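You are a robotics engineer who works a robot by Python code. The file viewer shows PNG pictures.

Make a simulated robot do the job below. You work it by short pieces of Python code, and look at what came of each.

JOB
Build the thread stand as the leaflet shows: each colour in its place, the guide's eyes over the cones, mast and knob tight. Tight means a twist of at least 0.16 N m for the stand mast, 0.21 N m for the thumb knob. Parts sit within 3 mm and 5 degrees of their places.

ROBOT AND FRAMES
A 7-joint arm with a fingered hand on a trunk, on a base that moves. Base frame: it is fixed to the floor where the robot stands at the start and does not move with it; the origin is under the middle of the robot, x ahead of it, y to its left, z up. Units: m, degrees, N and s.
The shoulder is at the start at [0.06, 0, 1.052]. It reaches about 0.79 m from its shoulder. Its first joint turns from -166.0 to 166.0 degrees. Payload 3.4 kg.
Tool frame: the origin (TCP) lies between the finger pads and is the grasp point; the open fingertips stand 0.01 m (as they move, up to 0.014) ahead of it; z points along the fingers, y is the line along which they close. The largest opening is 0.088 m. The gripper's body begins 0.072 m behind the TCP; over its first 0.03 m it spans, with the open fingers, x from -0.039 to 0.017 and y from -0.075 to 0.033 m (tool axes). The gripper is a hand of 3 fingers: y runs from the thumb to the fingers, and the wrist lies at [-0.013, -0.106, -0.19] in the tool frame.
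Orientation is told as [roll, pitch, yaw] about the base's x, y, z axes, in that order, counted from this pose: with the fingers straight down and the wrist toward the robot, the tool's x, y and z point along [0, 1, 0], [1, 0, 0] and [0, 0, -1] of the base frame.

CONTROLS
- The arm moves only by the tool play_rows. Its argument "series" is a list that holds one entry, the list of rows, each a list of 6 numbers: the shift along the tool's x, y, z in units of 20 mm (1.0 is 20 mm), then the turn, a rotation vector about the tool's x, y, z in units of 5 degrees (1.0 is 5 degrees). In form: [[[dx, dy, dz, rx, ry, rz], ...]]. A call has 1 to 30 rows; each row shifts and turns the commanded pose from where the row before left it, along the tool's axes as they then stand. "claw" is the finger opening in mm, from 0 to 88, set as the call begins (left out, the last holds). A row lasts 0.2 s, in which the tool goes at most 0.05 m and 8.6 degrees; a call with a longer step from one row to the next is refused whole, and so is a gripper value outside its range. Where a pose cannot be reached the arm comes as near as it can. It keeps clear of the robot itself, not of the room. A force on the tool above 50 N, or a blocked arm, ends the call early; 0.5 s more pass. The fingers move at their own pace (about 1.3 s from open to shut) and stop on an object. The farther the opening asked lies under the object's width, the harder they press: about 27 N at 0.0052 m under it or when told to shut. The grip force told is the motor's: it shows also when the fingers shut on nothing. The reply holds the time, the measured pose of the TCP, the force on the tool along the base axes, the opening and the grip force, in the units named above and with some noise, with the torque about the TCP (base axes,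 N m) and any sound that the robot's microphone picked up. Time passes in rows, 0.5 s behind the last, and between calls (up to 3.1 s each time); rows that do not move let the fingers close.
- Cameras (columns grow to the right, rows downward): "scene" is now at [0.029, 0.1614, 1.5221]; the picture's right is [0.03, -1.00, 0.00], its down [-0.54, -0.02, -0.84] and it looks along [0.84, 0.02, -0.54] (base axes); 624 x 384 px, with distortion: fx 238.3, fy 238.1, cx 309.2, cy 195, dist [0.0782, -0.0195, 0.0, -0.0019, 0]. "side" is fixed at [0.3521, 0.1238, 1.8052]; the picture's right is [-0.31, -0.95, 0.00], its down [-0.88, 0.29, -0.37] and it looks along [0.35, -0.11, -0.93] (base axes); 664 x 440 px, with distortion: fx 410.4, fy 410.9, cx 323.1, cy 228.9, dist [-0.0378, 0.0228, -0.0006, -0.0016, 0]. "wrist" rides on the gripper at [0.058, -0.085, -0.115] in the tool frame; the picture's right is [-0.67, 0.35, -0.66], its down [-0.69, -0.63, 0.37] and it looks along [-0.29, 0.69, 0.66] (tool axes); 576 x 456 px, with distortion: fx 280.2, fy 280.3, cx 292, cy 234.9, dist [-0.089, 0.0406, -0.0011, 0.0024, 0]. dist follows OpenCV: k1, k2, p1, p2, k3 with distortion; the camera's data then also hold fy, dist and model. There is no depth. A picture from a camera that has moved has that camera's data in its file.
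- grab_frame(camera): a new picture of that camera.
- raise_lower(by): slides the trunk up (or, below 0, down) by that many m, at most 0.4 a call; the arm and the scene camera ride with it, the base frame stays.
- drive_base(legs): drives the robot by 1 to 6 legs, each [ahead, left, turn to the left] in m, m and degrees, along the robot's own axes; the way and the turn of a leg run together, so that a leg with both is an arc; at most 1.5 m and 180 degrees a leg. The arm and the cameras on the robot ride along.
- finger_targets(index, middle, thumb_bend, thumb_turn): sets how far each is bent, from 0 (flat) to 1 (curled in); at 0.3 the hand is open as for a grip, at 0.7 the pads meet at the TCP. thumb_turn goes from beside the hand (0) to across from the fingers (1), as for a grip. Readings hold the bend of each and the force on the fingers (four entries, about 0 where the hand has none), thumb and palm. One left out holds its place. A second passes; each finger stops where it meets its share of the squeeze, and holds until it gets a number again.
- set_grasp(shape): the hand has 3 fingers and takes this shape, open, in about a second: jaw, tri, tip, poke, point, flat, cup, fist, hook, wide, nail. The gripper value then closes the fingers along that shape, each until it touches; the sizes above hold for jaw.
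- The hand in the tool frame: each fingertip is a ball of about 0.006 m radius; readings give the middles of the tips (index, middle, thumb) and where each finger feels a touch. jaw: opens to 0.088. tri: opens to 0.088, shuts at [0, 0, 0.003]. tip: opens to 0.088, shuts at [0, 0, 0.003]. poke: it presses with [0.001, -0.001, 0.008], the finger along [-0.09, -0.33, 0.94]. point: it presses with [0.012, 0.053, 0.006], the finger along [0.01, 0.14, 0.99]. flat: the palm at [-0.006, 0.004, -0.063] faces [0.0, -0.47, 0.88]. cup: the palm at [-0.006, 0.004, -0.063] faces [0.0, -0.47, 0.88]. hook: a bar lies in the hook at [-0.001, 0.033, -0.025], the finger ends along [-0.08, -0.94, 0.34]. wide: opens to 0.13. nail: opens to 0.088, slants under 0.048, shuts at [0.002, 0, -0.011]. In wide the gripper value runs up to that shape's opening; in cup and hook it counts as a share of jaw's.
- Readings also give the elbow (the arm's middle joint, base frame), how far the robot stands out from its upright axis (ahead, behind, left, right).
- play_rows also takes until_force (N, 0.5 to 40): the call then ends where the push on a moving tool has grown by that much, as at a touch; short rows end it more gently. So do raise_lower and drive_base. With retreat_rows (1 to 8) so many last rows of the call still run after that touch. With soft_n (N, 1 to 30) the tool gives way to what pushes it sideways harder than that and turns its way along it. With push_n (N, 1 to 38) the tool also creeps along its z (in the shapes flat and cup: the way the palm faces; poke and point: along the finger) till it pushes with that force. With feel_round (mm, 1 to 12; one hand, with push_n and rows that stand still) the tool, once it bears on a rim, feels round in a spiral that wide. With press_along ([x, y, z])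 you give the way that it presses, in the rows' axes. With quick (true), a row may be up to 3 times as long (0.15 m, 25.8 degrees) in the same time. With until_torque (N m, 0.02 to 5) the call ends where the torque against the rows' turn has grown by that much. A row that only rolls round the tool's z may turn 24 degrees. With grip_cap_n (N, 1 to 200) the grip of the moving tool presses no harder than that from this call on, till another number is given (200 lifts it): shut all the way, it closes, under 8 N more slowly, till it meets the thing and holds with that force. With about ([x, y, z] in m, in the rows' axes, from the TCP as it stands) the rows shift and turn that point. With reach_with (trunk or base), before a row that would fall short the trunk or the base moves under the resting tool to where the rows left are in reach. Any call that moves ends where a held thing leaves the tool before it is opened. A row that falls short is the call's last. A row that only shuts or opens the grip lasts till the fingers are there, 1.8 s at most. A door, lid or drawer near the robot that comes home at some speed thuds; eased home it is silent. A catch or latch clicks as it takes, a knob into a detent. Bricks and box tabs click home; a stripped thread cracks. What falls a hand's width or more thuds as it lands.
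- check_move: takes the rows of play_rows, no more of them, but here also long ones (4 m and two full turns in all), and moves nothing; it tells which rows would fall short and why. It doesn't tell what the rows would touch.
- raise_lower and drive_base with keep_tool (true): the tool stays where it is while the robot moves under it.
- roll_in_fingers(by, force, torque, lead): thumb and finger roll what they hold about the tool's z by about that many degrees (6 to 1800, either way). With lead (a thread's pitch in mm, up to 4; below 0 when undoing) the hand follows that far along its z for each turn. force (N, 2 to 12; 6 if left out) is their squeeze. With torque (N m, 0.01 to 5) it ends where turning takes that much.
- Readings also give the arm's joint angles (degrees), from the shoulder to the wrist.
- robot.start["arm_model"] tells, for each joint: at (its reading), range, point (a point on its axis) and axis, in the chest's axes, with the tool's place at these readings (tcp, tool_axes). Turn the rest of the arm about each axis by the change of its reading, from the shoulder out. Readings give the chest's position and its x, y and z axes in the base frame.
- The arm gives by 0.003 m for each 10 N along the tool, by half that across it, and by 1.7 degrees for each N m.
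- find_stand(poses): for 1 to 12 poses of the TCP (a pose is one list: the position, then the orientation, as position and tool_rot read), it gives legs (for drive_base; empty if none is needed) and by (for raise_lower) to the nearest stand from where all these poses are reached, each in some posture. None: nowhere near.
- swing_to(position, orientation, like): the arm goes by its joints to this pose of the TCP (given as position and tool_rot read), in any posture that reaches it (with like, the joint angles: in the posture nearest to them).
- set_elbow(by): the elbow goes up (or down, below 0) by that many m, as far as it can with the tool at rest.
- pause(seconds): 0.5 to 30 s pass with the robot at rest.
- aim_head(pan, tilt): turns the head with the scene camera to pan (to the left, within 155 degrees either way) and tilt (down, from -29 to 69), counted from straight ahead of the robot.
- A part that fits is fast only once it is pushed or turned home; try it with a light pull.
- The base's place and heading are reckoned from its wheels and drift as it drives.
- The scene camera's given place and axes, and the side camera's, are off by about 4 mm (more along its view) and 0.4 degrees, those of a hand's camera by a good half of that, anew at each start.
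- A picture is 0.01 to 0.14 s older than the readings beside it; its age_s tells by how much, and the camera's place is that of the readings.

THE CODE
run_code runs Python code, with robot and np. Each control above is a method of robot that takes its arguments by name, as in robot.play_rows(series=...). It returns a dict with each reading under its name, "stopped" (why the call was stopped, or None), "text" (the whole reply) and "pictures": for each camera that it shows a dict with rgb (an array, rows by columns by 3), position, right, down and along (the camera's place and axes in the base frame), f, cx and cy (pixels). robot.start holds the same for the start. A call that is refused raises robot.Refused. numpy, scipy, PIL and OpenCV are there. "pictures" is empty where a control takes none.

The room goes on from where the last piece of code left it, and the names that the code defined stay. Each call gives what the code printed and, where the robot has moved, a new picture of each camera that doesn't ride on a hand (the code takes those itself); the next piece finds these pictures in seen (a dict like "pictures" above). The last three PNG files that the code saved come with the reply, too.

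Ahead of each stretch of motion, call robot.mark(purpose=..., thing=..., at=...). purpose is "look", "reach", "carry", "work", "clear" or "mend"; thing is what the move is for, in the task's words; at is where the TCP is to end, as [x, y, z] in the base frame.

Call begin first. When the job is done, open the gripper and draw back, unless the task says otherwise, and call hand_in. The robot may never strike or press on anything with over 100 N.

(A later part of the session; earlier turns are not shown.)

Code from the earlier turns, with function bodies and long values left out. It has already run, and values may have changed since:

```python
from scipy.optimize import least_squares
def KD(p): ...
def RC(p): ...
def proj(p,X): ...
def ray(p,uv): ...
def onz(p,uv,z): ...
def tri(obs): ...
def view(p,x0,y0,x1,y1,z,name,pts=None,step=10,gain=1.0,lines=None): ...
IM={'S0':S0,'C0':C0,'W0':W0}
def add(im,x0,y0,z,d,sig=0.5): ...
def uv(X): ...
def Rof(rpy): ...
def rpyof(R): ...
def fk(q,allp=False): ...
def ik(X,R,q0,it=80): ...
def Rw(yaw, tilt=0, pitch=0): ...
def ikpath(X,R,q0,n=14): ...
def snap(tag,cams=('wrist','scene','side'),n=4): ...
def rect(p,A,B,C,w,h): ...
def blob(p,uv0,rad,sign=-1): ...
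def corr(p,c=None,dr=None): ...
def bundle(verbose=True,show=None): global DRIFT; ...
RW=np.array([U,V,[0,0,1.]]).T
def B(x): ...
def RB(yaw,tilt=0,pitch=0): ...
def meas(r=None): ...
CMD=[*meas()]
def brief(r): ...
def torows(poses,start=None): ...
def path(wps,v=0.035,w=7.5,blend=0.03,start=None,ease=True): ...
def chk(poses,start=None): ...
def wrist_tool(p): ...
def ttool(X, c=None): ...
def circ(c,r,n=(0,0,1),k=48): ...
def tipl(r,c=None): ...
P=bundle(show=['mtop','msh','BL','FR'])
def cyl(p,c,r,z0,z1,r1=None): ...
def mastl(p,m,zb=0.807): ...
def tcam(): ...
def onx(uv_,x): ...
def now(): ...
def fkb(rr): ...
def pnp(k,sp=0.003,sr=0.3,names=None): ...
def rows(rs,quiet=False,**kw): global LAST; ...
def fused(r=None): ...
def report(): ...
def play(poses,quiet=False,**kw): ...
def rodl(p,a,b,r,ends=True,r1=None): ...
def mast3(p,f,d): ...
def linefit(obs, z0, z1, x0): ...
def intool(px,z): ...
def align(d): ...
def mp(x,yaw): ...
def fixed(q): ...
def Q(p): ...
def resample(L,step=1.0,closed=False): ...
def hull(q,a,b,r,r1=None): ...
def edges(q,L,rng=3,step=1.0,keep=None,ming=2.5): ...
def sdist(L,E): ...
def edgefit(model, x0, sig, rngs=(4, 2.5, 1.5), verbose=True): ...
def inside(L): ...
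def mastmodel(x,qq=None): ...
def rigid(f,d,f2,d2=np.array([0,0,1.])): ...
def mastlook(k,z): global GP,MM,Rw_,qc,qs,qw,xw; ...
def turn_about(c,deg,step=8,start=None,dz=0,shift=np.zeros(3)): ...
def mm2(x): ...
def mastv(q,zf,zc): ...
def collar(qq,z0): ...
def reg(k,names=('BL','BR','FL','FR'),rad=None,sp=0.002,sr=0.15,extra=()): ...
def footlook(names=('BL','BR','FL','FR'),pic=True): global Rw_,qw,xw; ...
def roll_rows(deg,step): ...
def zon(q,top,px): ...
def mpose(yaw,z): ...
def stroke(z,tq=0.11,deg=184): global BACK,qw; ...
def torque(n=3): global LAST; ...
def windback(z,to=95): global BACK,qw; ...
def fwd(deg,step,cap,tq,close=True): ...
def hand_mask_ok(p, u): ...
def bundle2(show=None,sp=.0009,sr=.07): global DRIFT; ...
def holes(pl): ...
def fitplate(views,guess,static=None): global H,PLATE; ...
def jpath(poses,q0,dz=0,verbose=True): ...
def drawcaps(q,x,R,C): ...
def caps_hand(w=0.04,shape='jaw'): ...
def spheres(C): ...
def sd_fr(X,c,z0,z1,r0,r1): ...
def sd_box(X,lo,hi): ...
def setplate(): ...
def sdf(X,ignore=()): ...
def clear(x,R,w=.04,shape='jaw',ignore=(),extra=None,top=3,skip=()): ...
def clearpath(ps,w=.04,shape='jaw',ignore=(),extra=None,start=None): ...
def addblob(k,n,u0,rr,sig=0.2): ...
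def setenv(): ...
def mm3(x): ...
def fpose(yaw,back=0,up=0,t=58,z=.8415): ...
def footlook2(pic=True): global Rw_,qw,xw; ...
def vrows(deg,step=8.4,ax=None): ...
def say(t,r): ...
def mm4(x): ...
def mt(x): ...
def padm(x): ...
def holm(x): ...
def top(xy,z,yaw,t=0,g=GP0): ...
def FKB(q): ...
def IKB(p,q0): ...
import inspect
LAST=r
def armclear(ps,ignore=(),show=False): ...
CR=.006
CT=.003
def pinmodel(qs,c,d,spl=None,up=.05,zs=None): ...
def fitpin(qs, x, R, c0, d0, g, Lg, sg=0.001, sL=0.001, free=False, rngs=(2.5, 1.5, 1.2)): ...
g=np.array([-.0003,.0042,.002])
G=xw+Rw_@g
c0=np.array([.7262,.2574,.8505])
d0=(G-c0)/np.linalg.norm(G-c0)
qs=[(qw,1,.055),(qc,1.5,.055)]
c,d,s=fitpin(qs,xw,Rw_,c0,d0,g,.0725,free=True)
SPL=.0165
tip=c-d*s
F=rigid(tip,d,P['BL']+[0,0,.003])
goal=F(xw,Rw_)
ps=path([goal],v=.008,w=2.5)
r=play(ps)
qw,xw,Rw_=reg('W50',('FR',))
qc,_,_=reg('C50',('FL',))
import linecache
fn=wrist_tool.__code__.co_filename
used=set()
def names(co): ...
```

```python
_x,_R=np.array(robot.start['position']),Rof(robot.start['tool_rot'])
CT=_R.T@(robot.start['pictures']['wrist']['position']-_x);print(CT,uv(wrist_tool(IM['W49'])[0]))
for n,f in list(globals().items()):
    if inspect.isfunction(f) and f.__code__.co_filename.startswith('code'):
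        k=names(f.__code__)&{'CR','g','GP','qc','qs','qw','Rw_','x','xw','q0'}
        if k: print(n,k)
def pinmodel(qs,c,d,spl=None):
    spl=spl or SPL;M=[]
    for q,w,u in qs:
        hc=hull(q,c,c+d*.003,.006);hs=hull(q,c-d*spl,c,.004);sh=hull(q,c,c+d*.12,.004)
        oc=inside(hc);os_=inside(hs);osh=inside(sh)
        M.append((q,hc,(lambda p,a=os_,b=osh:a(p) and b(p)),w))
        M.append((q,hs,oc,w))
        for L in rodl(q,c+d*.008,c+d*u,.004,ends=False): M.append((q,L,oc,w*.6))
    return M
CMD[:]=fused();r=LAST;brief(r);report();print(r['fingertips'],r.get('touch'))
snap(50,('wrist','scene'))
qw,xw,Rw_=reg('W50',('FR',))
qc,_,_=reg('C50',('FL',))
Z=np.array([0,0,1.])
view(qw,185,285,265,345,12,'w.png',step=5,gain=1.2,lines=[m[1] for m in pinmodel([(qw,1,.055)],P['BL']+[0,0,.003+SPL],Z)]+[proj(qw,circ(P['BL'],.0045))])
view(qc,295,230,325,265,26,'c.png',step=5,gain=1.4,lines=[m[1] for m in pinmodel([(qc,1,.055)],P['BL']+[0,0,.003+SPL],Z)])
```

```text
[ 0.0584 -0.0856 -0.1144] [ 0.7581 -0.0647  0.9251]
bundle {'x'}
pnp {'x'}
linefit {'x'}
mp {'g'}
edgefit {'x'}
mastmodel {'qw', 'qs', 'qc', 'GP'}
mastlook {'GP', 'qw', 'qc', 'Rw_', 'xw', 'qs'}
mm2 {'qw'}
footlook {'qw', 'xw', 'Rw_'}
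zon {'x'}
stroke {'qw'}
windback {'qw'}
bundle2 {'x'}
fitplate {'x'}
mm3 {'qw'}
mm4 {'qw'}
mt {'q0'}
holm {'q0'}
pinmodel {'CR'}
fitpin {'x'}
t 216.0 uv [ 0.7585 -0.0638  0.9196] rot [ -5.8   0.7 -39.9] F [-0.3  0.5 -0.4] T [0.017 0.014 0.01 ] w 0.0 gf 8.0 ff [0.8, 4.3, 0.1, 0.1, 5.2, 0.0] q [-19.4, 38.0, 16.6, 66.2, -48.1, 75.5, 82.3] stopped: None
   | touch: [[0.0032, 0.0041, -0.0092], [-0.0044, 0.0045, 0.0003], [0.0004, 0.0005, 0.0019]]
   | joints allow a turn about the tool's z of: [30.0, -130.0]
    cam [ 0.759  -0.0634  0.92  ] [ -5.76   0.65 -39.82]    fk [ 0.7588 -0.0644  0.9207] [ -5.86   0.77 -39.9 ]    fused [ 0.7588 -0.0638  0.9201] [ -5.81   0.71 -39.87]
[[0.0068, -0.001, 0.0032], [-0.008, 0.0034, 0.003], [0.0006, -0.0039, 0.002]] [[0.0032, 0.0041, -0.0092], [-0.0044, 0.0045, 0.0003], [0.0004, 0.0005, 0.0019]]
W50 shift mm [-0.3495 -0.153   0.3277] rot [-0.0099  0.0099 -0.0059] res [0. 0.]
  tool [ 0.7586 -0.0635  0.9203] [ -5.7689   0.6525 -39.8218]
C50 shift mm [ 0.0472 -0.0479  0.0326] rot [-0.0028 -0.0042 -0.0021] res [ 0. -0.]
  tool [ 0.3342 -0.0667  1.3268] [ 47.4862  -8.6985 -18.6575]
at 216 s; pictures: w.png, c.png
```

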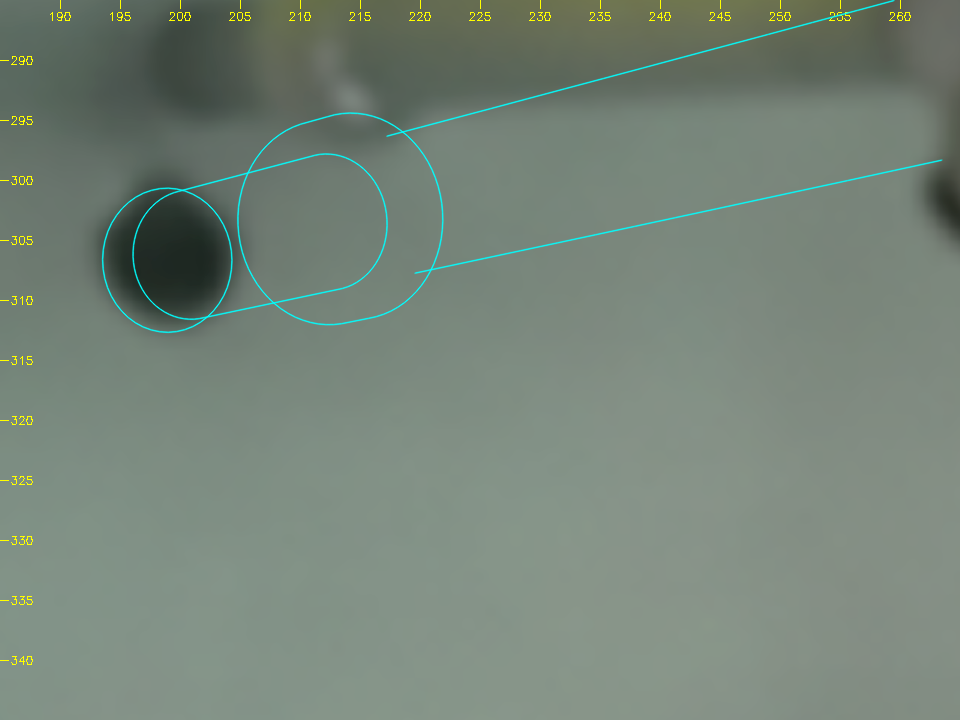

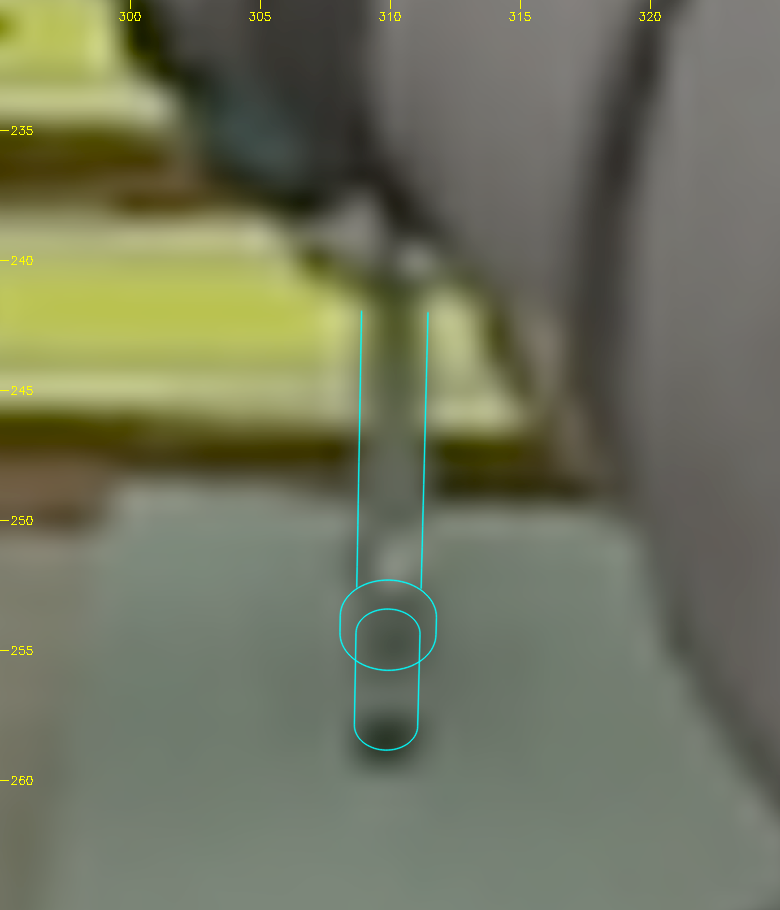

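```python
g=np.array([-.0007,.0042,.001]);G=xw+Rw_@g
d0=ray(qw,(213,288.3));o=qw['position']-G;b=o@d0;t=-b+np.sqrt(b*b-o@o+.0732**2)
t2=-b-np.sqrt(b*b-o@o+.0732**2)
c0=qw['position']+t*d0;d0=(G-c0)/np.linalg.norm(G-c0)
qs=[(qw,1,.055),(qc,1.5,.055)]
c,d,s=fitpin(qs,xw,Rw_,c0,d0,g,.0735)
view(qw,180,255,340,325,7,'w.png',step=5,gain=1.2,lines=[m[1] for m in pinmodel(qs[:1],c,d,s)]+rodl(qw,c,c+d*.127,.004))
view(qc,295,230,325,265,26,'c.png',step=5,gain=1.4,lines=[m[1] for m in pinmodel(qs[1:],c,d,s)])
print(uv(P['BL']))
```

```text
collar [ 0.7711 -0.0676  0.846 ] tip [ 0.7731 -0.0677  0.8296] lean(work) deg [-7.02  0.53] spigot 0.0165 Lg 0.074 grip off [ 0.3  0.5 -0.1]
   in tool: tip [0.0151 0.0148 0.0895] dir [0.171 0.111 0.979]
[ 0.7611 -0.0672  0.825 ]
at 216 s; pictures: w.png, c.png
```

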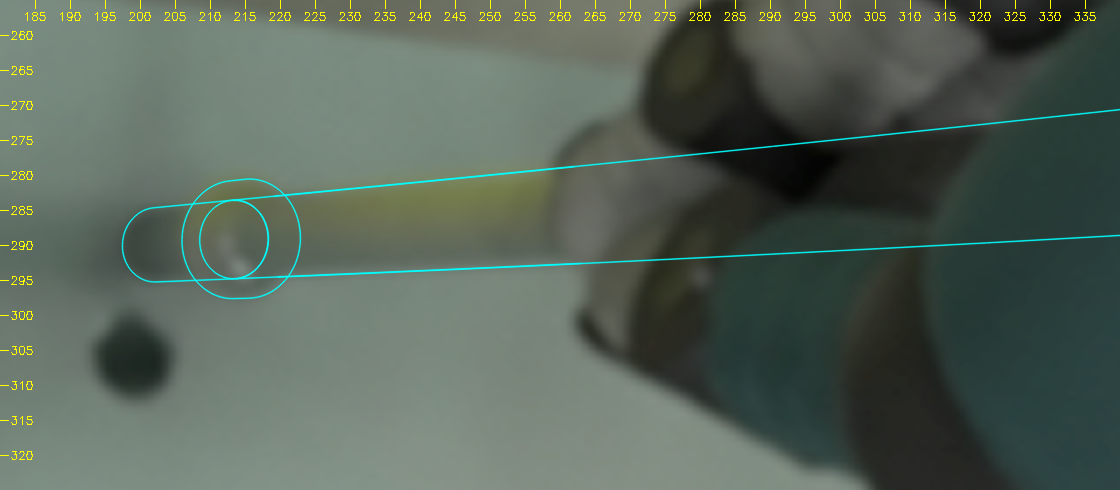

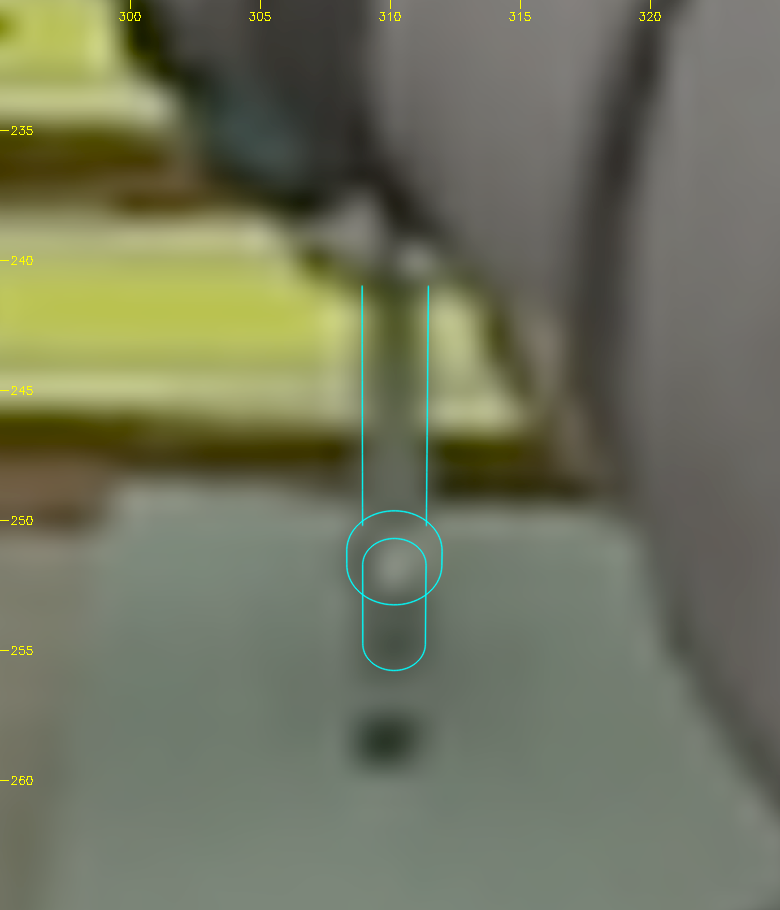

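```python
tip=c-d*s
F=rigid(tip,d,P['BL']+[0,0,.0015])
goal=F(xw,Rw_);print(uv(goal[0]),rpyof(RW.T@goal[1]))
CMD[:]=xw,Rw_
ps=path([goal],v=.012,w=4,ease=False)
clearpath(ps,w=.002);armclear(ps)
r=play(ps);print(r['fingertips'],r.get('touch'))
snap(51,('wrist','scene'))
qw,xw,Rw_=reg('W51',('FR',))
qc,_,_=reg('C51',('FL',))
view(qw,180,255,280,325,10,'w.png',step=5,gain=1.2,lines=[m[1] for m in pinmodel([(qw,1,.055)],P['BL']+[0,0,.0015+SPL],Z)]+[proj(qw,circ(P['BL'],.0045))])
view(qc,295,230,325,265,26,'c.png',step=5,gain=1.4,lines=[m[1] for m in pinmodel([(qc,1,.055)],P['BL']+[0,0,.0015+SPL],Z)])
```

```text
[ 0.7579 -0.0638  0.9183] [ -9.8872   6.3932 -40.0753]
clearance [(52.8, 'mast', 'palm', 0), (58.7, 'collar', 'flange', 0), (77.4, 'foot', 'tip', 1), (82.3, 'plate', 'tip', 1), (83.9, 'strips', 'tip', 1)]
forearm [(55, 'collar', 1), (55, 'mast', 1), (239, 'foot', 1)] j6 76.0 79.0 end [-27.  43.   2.  56. -33.  79.  71.] maxstep 12.0
t 217.7 uv [ 0.7565 -0.0638  0.9195] rot [ -9.7   6.5 -40.1] F [-0.1  0.1 -0.8] T [0.013 0.005 0.02 ] w 0.0 gf 7.9 ff [0.6, 4.2, 0.0, 0.0, 5.2, 0.1] q [-18.6, 43.4, 17.8, 56.3, -44.3, 82.4, 74.6] stopped: None
   | touch: [[0.0022, 0.0036, -0.0089], [-0.0036, 0.0057, 0.0001], [0.0018, -0.0009, 0.0011]]
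   | joints allow a turn about the tool's z of: [20.0, -120.0]
    cam [ 0.7568 -0.0647  0.9177] [ -9.71   6.59 -39.98]    fk [ 0.758  -0.0648  0.9193] [ -9.74   6.53 -40.14]    fused [ 0.7571 -0.0645  0.9189] [ -9.72   6.54 -40.08]
    aim [ 0.7579 -0.0638  0.9183]
[[0.0068, -0.001, 0.0032], [-0.008, 0.0034, 0.003], [0.0006, -0.0039, 0.002]] [[0.0022, 0.0036, -0.0089], [-0.0036, 0.0057, 0.0001], [0.0018, -0.0009, 0.0011]]
W51 shift mm [ 0.5663 -0.1856 -0.1036] rot [-0.0015 -0.0122  0.0136] res [ 0. -0.]
  tool [ 0.7574 -0.0649  0.9176] [ -9.7078   6.5831 -39.9674]
C51 shift mm [ 0.0591 -0.0613  0.0408] rot [-0.0036 -0.0053 -0.0027] res [ 0. -0.]
  tool [ 0.3342 -0.0667  1.3268] [ 47.4887  -8.6963 -18.6592]
at 218 s; pictures: scene, side, w.png, c.png
```

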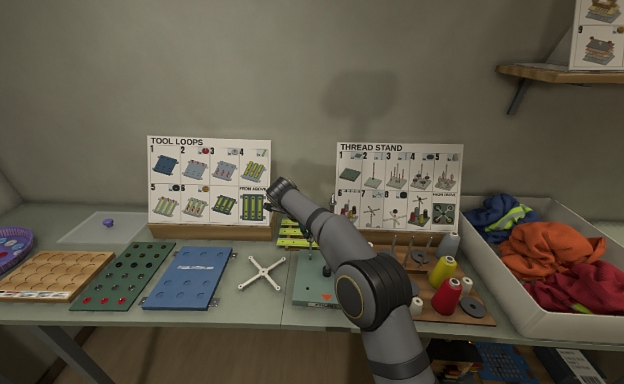

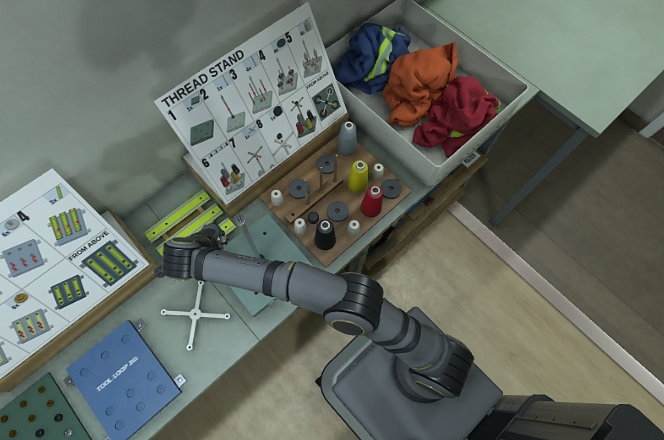

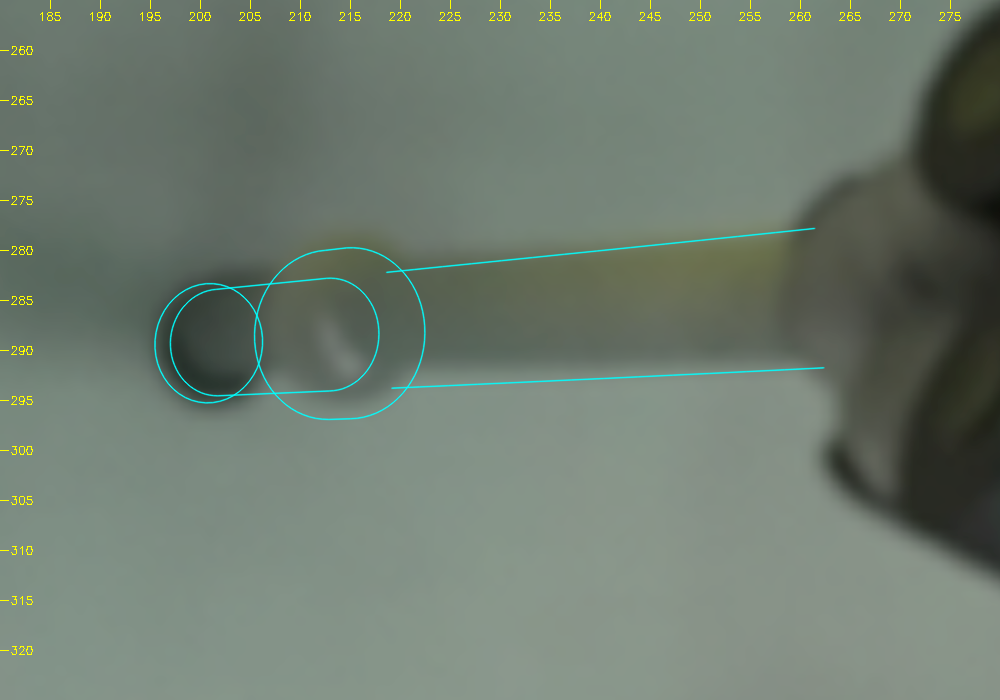

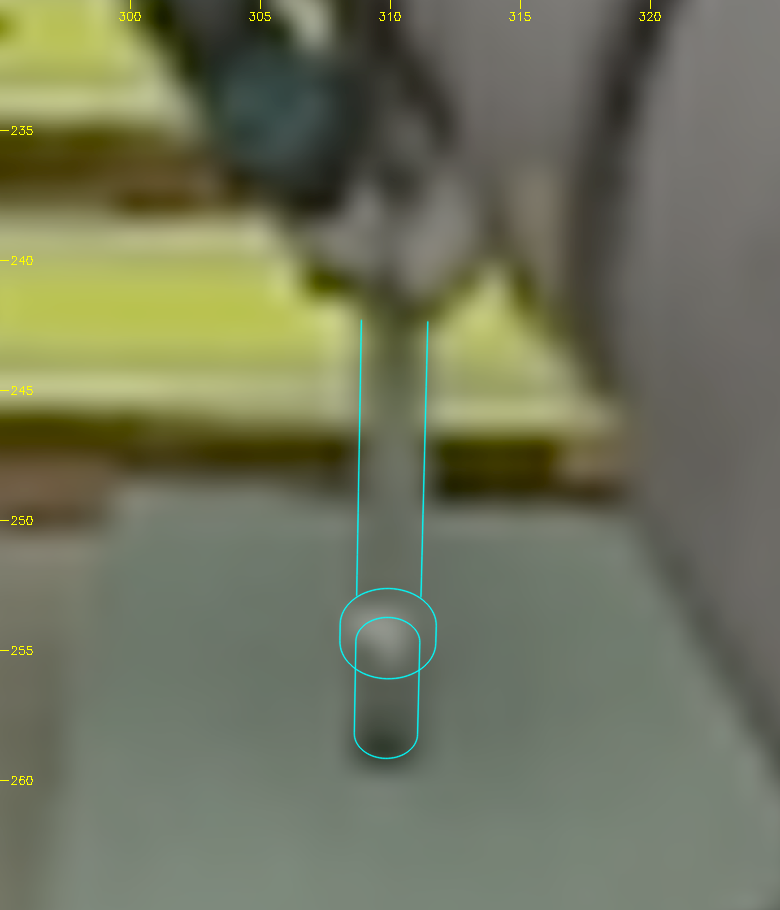

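```python
CMD[:]=xw,Rw_
x0=xw+B([-.0011,.0002,0])
ps=[(x0,Rw_)]+[(x0-[0,0,dz],Rw_) for dz in(.002,.004,.006,.009)]
r=play(ps,until_force=3);print(r['fingertips'],r.get('touch'))
snap(52,('wrist','scene'))
qw,xw,Rw_=reg('W52',('FR',))
qc,_,_=reg('C52',('FL',))
view(qw,180,255,280,325,10,'w.png',step=5,gain=1.2,lines=[m[1] for m in pinmodel([(qw,1,.055)],P['BL']+[0,0,-.0075+SPL],Z)]+[proj(qw,circ(P['BL'],.0045))])
view(qc,295,230,325,265,26,'c.png',step=5,gain=1.4,lines=[m[1] for m in pinmodel([(qc,1,.055)],P['BL']+[0,0,-.0075+SPL],Z)])
```

```text
t 219.4 uv [ 0.7552 -0.0626  0.9112] rot [ -9.6   6.4 -40.1] F [-0.2 -0.5  2.2] T [-0.008 -0.018  0.   ] w 0.0 gf 7.1 ff [4.1, 4.5, 0.0, 0.0, 3.9, 0.0] q [-18.6, 43.1, 17.6, 57.9, -44.3, 81.2, 75.5] stopped: None
   | touch: [[0.0039, 0.0006, -0.0008], [-0.0041, 0.0048, -0.0003], [0.0016, 0.0004, 0.0012]]
   | joints allow a turn about the tool's z of: [20.0, -120.0]
    cam [ 0.7555 -0.0643  0.9111] [ -9.7    6.5  -40.09]    fk [ 0.7569 -0.0643  0.9136] [ -9.57   6.42 -40.07]    fused [ 0.7559 -0.0637  0.912 ] [ -9.62   6.44 -40.09]
    aim [ 0.7563 -0.0647  0.9086]
[[0.007, -0.0009, 0.0022], [-0.008, 0.0024, 0.003], [0.0006, -0.0039, 0.002]] [[0.0039, 0.0006, -0.0008], [-0.0041, 0.0048, -0.0003], [0.0016, 0.0004, 0.0012]]
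W52 shift mm [ 0.6297 -0.434   0.1335] rot [-0.011  -0.0106  0.0175] res [ 0. -0.]
  tool [ 0.7562 -0.0647  0.9113] [ -9.6969   6.4848 -40.0744]
C52 shift mm [ 0.0396 -0.0597  0.0269] rot [-0.0035 -0.0035 -0.0026] res [ 0. -0.]
  tool [ 0.334  -0.0668  1.3269] [ 47.4938  -8.7073 -18.6588]
at 219 s; pictures: scene, side, w.png, c.png
```

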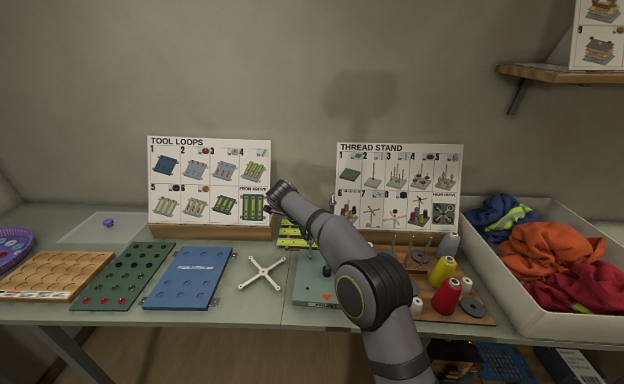

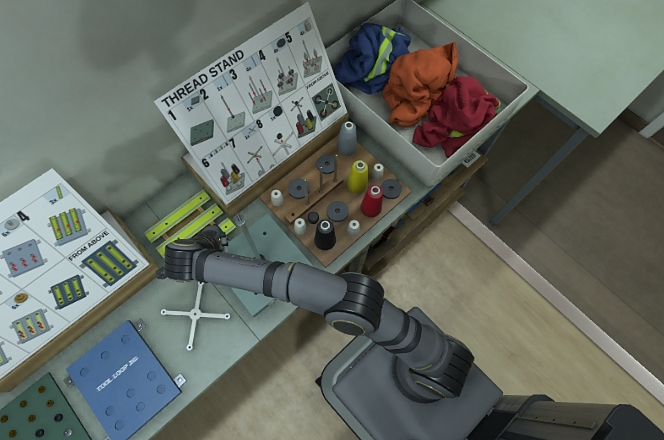

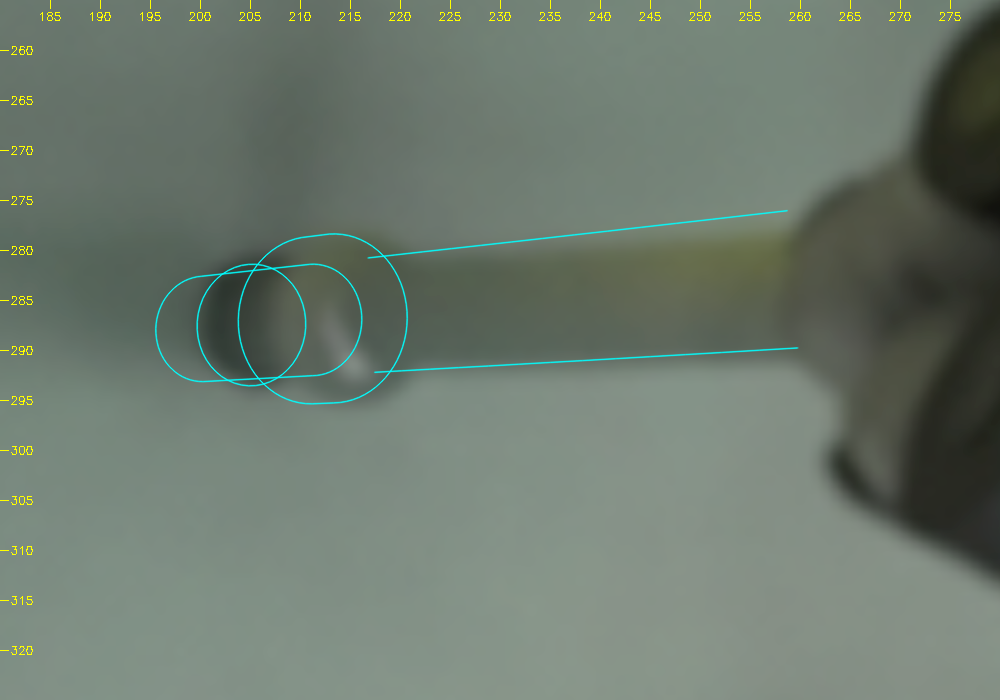

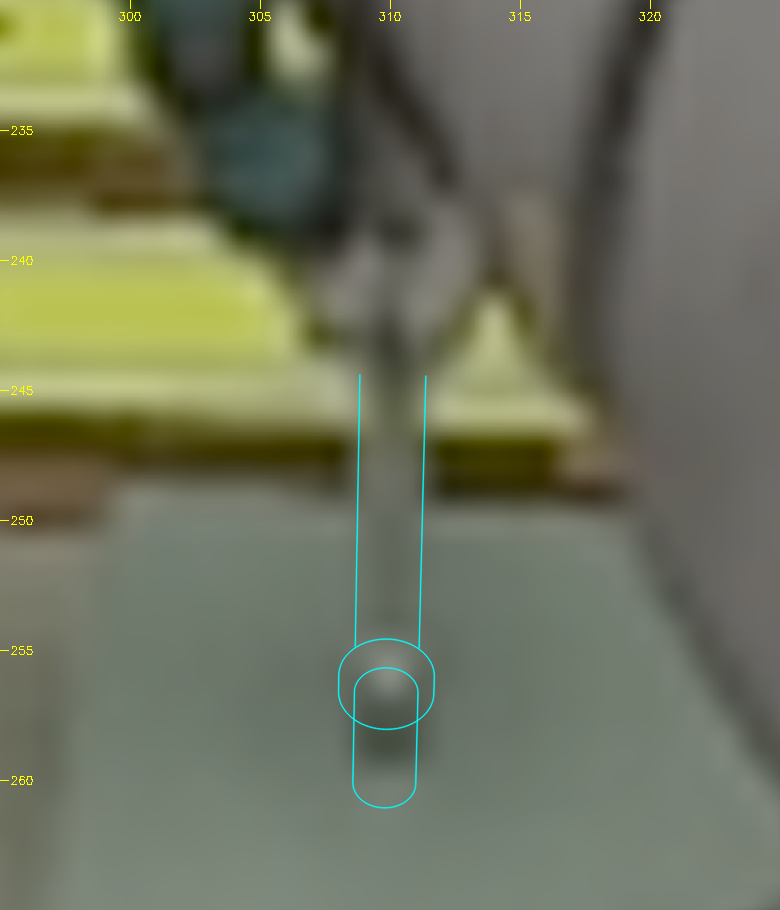

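```python
robot.mark(purpose='work',thing='spool pin',at=[float(a) for a in xw-[0,0,.012]])
CMD[:]=xw,Rw_
x0=xw+B([.0012,.0002,0])
ps=[(x0-[0,0,dz],Rw_) for dz in(.001,.003,.005,.007,.009,.011)]+[(x0-[0,0,.011],Rw_)]*2
r=play(ps,until_force=8);print(r['fingertips'],r.get('touch'))
snap(53,('wrist','scene'))
qw,xw,Rw_=reg('W53',('FR',))
qc,_,_=reg('C53',('FL',))
view(qw,180,255,280,325,10,'w.png',step=5,gain=1.2,lines=[m[1] for m in pinmodel([(qw,1,.055)],P['BL']+[0,0,0],Z)][:1]+[proj(qw,circ(P['BL'],.0045))])
view(qc,295,230,325,265,26,'c.png',step=5,gain=1.4,lines=[m[1] for m in pinmodel([(qc,1,.055)],P['BL']+[0,0,0],Z)])
```

```text
t 221.4 uv [ 0.7553 -0.0651  0.9004] rot [ -9.6   6.3 -40.1] F [-0.2 -0.1  3.7] T [-0.041  0.007  0.01 ] w 0.0 gf 7.7 ff [2.8, 0.5, 0.0, 0.0, 0.0, 0.0] q [-18.6, 43.6, 17.3, 59.4, -44.5, 79.7, 76.6] stopped: None
   | mean force: [0.17, -0.47, 3.37]
   | touch: [[0.004, 0.0057, -0.0109], [-0.0034, 0.0097, -0.0062], -]
   | joints allow a turn about the tool's z of: [20.0, -130.0]
    cam [ 0.756  -0.0652  0.9002] [ -9.84   6.42 -40.09]    fk [ 0.7571 -0.0646  0.901 ] [ -9.73   6.42 -40.11]    fused [ 0.7561 -0.0649  0.9005] [ -9.72   6.38 -40.1 ]
    aim [ 0.7574 -0.0645  0.9003]
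[[0.0071, -0.002, 0.0016], [-0.0075, 0.0012, 0.0015], [-0.0004, -0.0011, 0.0015]] [[0.004, 0.0057, -0.0109], [-0.0034, 0.0097, -0.0062], None]
W53 shift mm [ 0.5397  0.3214 -0.6858] rot [ 0.0199 -0.0167  0.0079] res [-0. -0.]
  tool [ 0.7566 -0.0648  0.8995] [ -9.8123   6.4206 -40.0814]
C53 shift mm [ 0.0603 -0.0238  0.0425] rot [-0.0014 -0.0054 -0.0011] res [ 0. -0.]
  tool [ 0.3338 -0.0669  1.327 ] [ 47.5027  -8.7153 -18.6604]
at 221 s; pictures: scene, side, w.png, c.png
```

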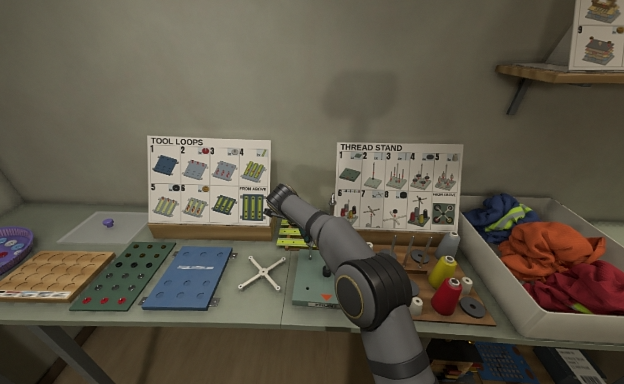

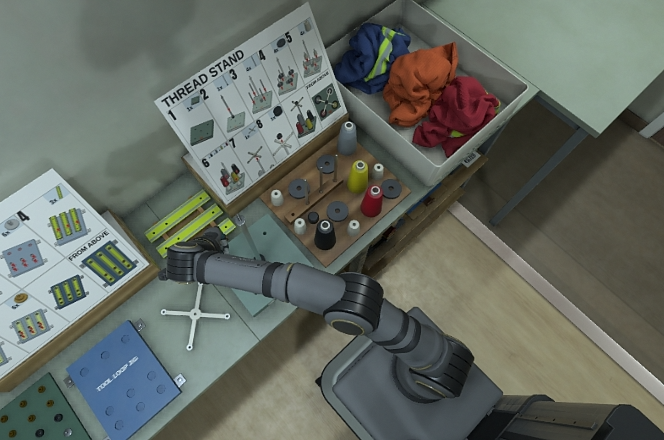

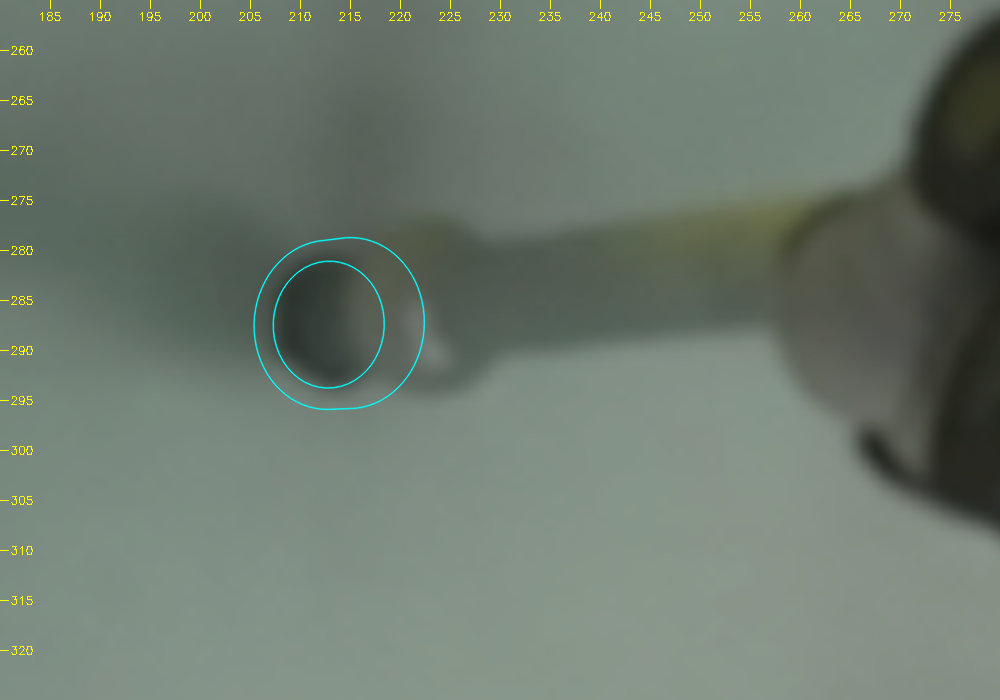

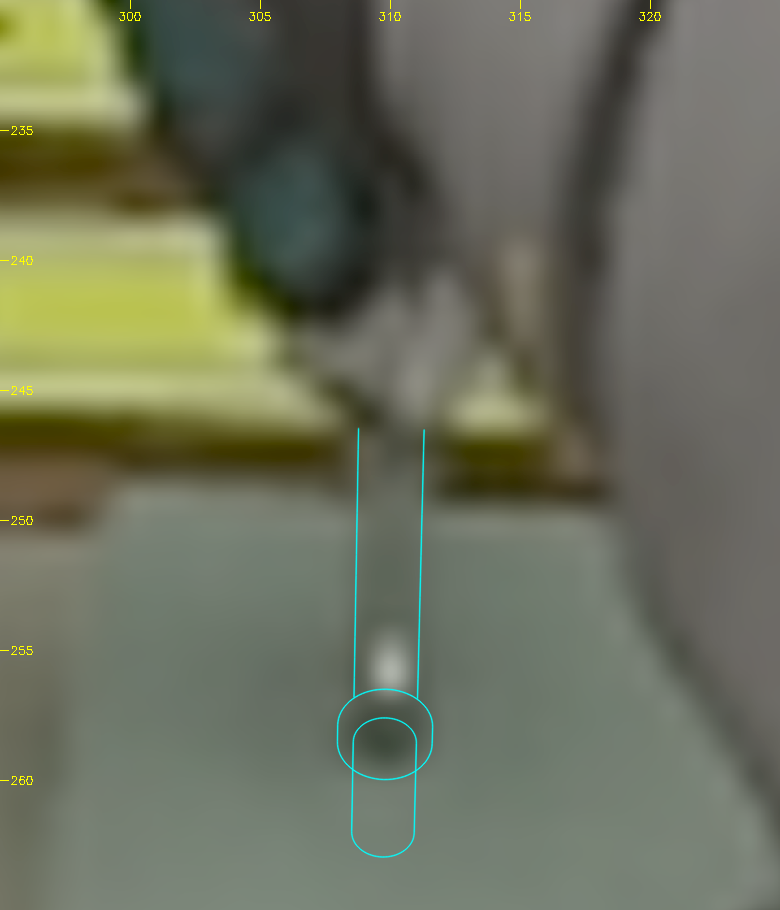

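```python
g=np.array([0,.008,-.008]);G=xw+Rw_@g
c0=P['BL']+[0,0,.012];d0=(G-c0)/np.linalg.norm(G-c0)
qs=[(qw,1,.04),(qc,1.5,.04)]
c,d,s=fitpin(qs,xw,Rw_,c0,d0,g,.07,sg=.0015,sL=.01)
view(qw,190,245,390,325,6,'w.png',step=10,gain=1.6,lines=[m[1] for m in pinmodel(qs[:1],c,d,s)]+rodl(qw,c,c+d*.127,.004))
view(qw,190,245,390,325,6,'w2.png',step=10,gain=1.6)
print(uv(P['BL']),'top in tool',Rw_.T@(c+d*.128-xw))
```

```text
collar [ 0.762  -0.0697  0.8343] tip [ 0.7617 -0.0703  0.8179] lean(work) deg [0.86 2.09] spigot 0.0164 Lg 0.0721 grip off [ 1.1 -2.5  0.2]
   in tool: tip [0.0128 0.0165 0.0793] dir [0.132 0.124 0.984]
[ 0.7611 -0.0672  0.825 ] top in tool [-0.0063 -0.0014 -0.0628]
at 221 s; pictures: w.png, w2.png
```

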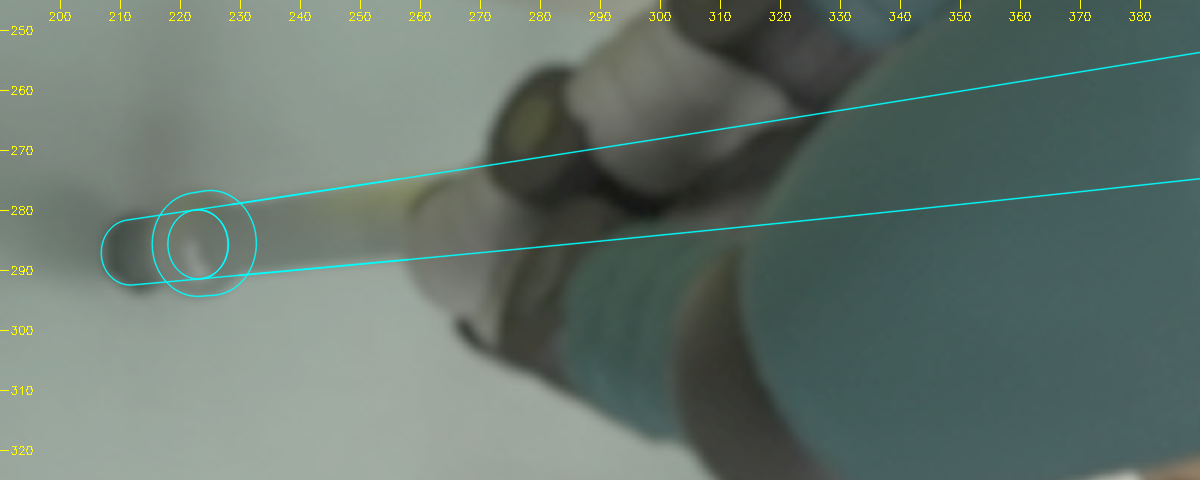

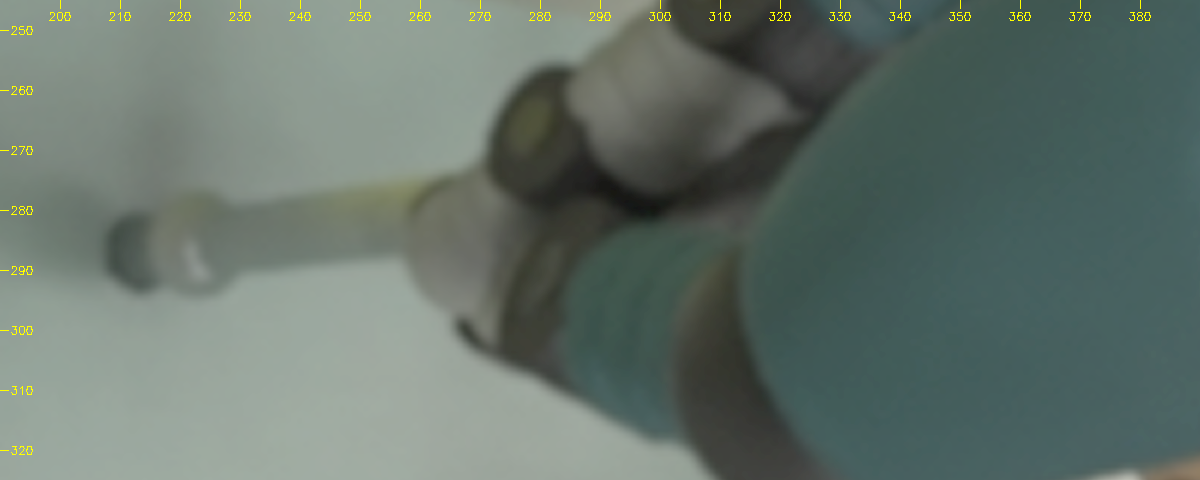

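```python
CMD[:]=xw,Rw_
x0=xw.copy()
ps=[(x0-[0,0,dz],Rw_) for dz in(.002,.004,.006,.008,.010)]+[(x0-[0,0,.010],Rw_)]*2
r=play(ps,until_force=10);print(r['fingertips'],r.get('touch'))
snap(54,('wrist','scene'))
qw,xw,Rw_=reg('W54',('FR',))
qc,_,_=reg('C54',('FL',))
view(qw,190,255,290,325,10,'w.png',step=5,gain=1.2,lines=[m[1] for m in pinmodel([(qw,1,.055)],P['BL']+[0,0,0],Z)][:1]+[proj(qw,circ(P['BL'],.0045))]+rodl(qw,P['BL'],P['BL']+[0,0,.06],.004,ends=False))
view(qc,295,230,325,265,26,'c.png',step=5,gain=1.4,lines=[m[1] for m in pinmodel([(qc,1,.055)],P['BL']+[0,0,0],Z)])
```

```text
t 223.0 uv [ 0.7544 -0.0634  0.8903] rot [ -9.6   6.4 -40.1] F [ 0.4 -0.1  4. ] T [-0.008 -0.018 -0.01 ] w 0.0 gf 7.9 ff [2.1, 1.2, 0.0, 0.0, 0.0, 1.5] q [-18.6, 43.8, 17.1, 60.6, -44.6, 78.4, 77.5] stopped: None
   | mean force: [-0.31, 0.16, 4.39]
   | touch: [[0.0015, 0.0048, -0.013], [-0.0045, 0.0087, -0.0062], -]
   | joints allow a turn about the tool's z of: [20.0, -130.0]
    cam [ 0.7563 -0.0642  0.8913] [ -9.68   6.47 -40.06]    fk [ 0.7571 -0.064   0.8927] [ -9.56   6.39 -40.05]    fused [ 0.7559 -0.0639  0.8914] [ -9.61   6.42 -40.07]
    aim [ 0.7566 -0.0648  0.8895]
[[0.0056, -0.0032, 0.003], [-0.0074, 0.0005, 0.0018], [-0.0004, -0.0011, 0.0015]] [[0.0015, 0.0048, -0.013], [-0.0045, 0.0087, -0.0062], None]
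W54 shift mm [ 0.5492 -0.2118 -0.0745] rot [-0.0021 -0.0101  0.0136] res [ 0. -0.]
  tool [ 0.7569 -0.0645  0.8912] [ -9.6708   6.4603 -40.0488]
C54 shift mm [ 0.0881 -0.0384  0.062 ] rot [-0.0022 -0.0079 -0.0018] res [ 0. -0.]
  tool [ 0.3337 -0.0668  1.327 ] [ 47.5022  -8.7237 -18.6581]
at 223 s; pictures: scene, side, w.png, c.png
```

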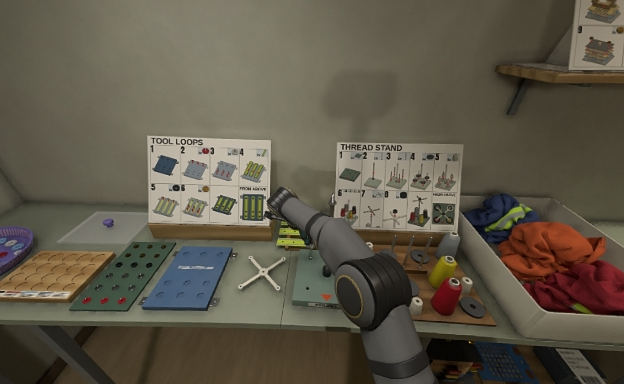

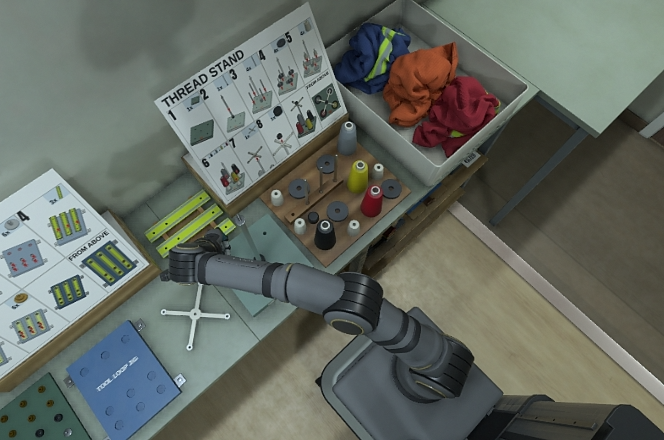

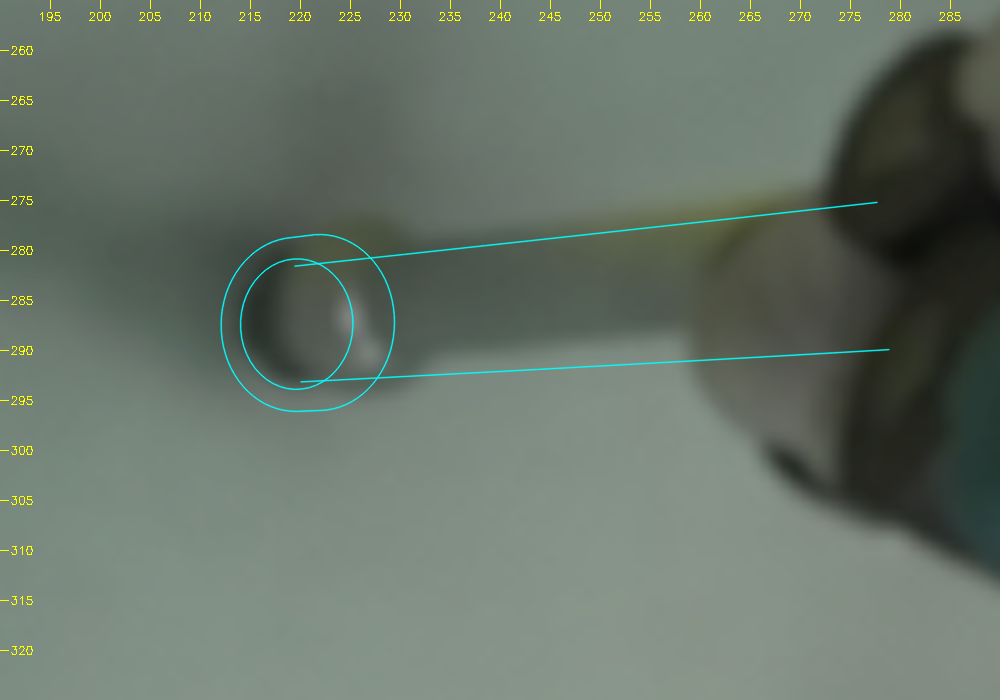

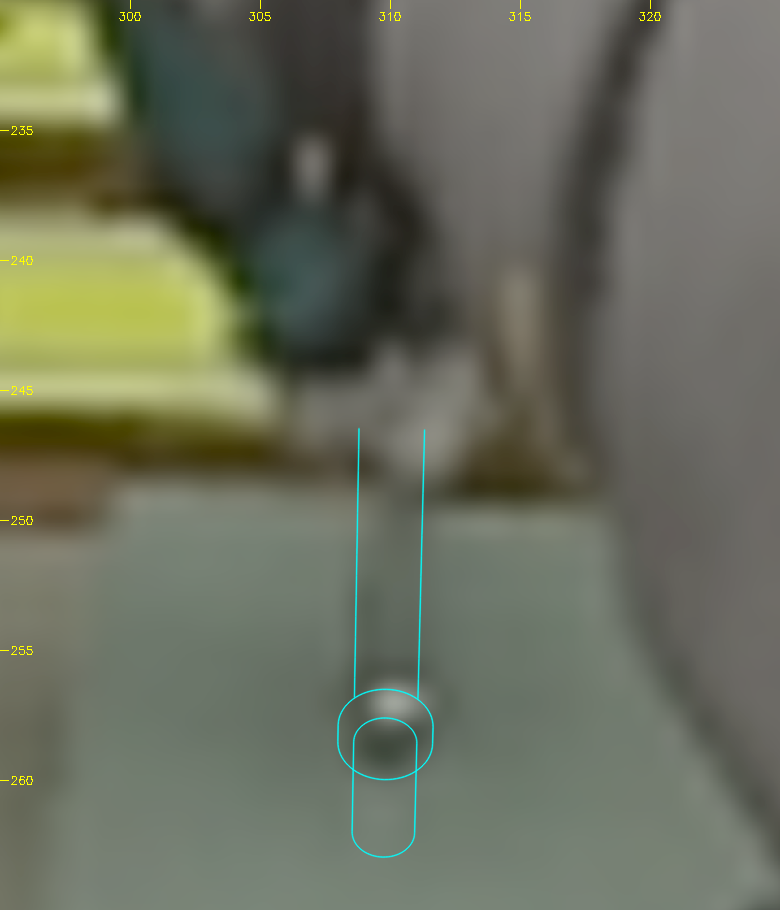

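```python
CMD[:]=xw,Rw_
x0=xw.copy()
ps=[(x0-[0,0,dz],Rw_) for dz in(.002,.004,.006,.008,.010,.012)]+[(x0-[0,0,.012],Rw_)]*2
r=play(ps,until_force=10);print(r['fingertips'],r.get('touch'));print(r['text'])
snap(55,('wrist','scene'))
qw,xw,Rw_=reg('W55',('FR',))
qc,_,_=reg('C55',('FL',))
view(qw,190,255,290,325,10,'w.png',step=5,gain=1.2,lines=[m[1] for m in pinmodel([(qw,1,.055)],P['BL']+[0,0,0],Z)][:1]+[proj(qw,circ(P['BL'],.0045))]+rodl(qw,P['BL'],P['BL']+[0,0,.06],.004,ends=False))
view(qc,295,230,325,265,26,'c.png',step=5,gain=1.4,lines=[m[1] for m in pinmodel([(qc,1,.055)],P['BL']+[0,0,0],Z)])
```

```text
t 224.8 uv [ 0.7551 -0.0628  0.8809] rot [ -9.7   6.5 -40.1] F [-1.   0.5  9.9] T [-0.     0.121 -0.02 ] w 0.0 gf 8.1 ff [1.9, 6.0, 0.1, 0.0, 8.3, 6.2] q [-18.6, 44.3, 16.8, 61.7, -44.7, 77.2, 78.3] stopped: None
   | mean force: [-2.29, -0.75, 9.67]
   | touch: [[0.0009, 0.0018, -0.0114], [-0.0047, 0.0024, -0.0008], [0.0008, -0.0011, 0.0012]]
   | joints allow a turn about the tool's z of: [20.0, -130.0]
    cam [ 0.7557 -0.0648  0.8804] [ -9.74   6.47 -40.01]    fk [ 0.7554 -0.0647  0.8812] [ -9.69   6.46 -40.08]    fused [ 0.7554 -0.0641  0.8809] [ -9.71   6.48 -40.07]
    aim [ 0.7569 -0.0645  0.8792]
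[[0.0056, -0.0039, 0.0012], [-0.0081, -0.0009, 0.0016], [0.0, -0.0031, 0.0025]] [[0.0009, 0.0018, -0.0114], [-0.0047, 0.0024, -0.0008], [0.0008, -0.0011, 0.0012]]
clock: 224.8
position: [0.7144, 0.2524, 0.8809]
tool_rot: [-9.7, 6.5, -15.9]
ft_force: [-1.1, 0.1, 9.9]
mean force: [-2.29, -0.75, 9.67]
ft_torque: [-0.05, 0.11, -0.02]
gripper_width: 0.0
gripper_force: 8.1
shape: tri
bend: [0.72, 0.73, 0.7, 1.0]
finger forces: [1.9, 6.0, 0.1, 0.0, 8.3, 6.2]
fingertips: [[0.0056, -0.0039, 0.0012], [-0.0081, -0.0009, 0.0016], [0.0, -0.0031, 0.0025]]
touch: [[0.0009, 0.0018, -0.0114], [-0.0047, 0.0024, -0.0008], [0.0008, -0.0011, 0.0012]]
joint angles: [-18.6, 44.3, 16.8, 61.7, -44.7, 77.2, 78.3]
elbow: [0.4718, 0.0347, 1.1274]
joints allow a turn about the tool's z of: [20.0, -130.0]
trunk travel left (down, up): [-0.436, 0.154]
robot x, y, heading: [0.2687, -0.1405, 24.1]
stands out: [0.612, 0.269, 0.31, 0.26]
chest position: [0.2724, -0.1387, 0.9623]
chest axes: [[0.9105, 0.4134, 0.0011], [-0.4134, 0.9105, -0.0008], [-0.0013, 0.0002, 1.0]]
head pan, tilt: [1.7, 33.0]
W55 shift mm [ 0.1322 -0.2063  0.1826] rot [-0.0071 -0.0002  0.0048] res [ 0. -0.]
  tool [ 0.7559 -0.0651  0.8806] [ -9.7439   6.4672 -40.0074]
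C55 shift mm [ 0.0149 -0.059   0.0093] rot [-0.0035 -0.0013 -0.0025] res [ 0. -0.]
  tool [ 0.3327 -0.0669  1.327 ] [ 47.517   -8.7492 -18.6615]
at 225 s; pictures: scene, side, w.png, c.png
```

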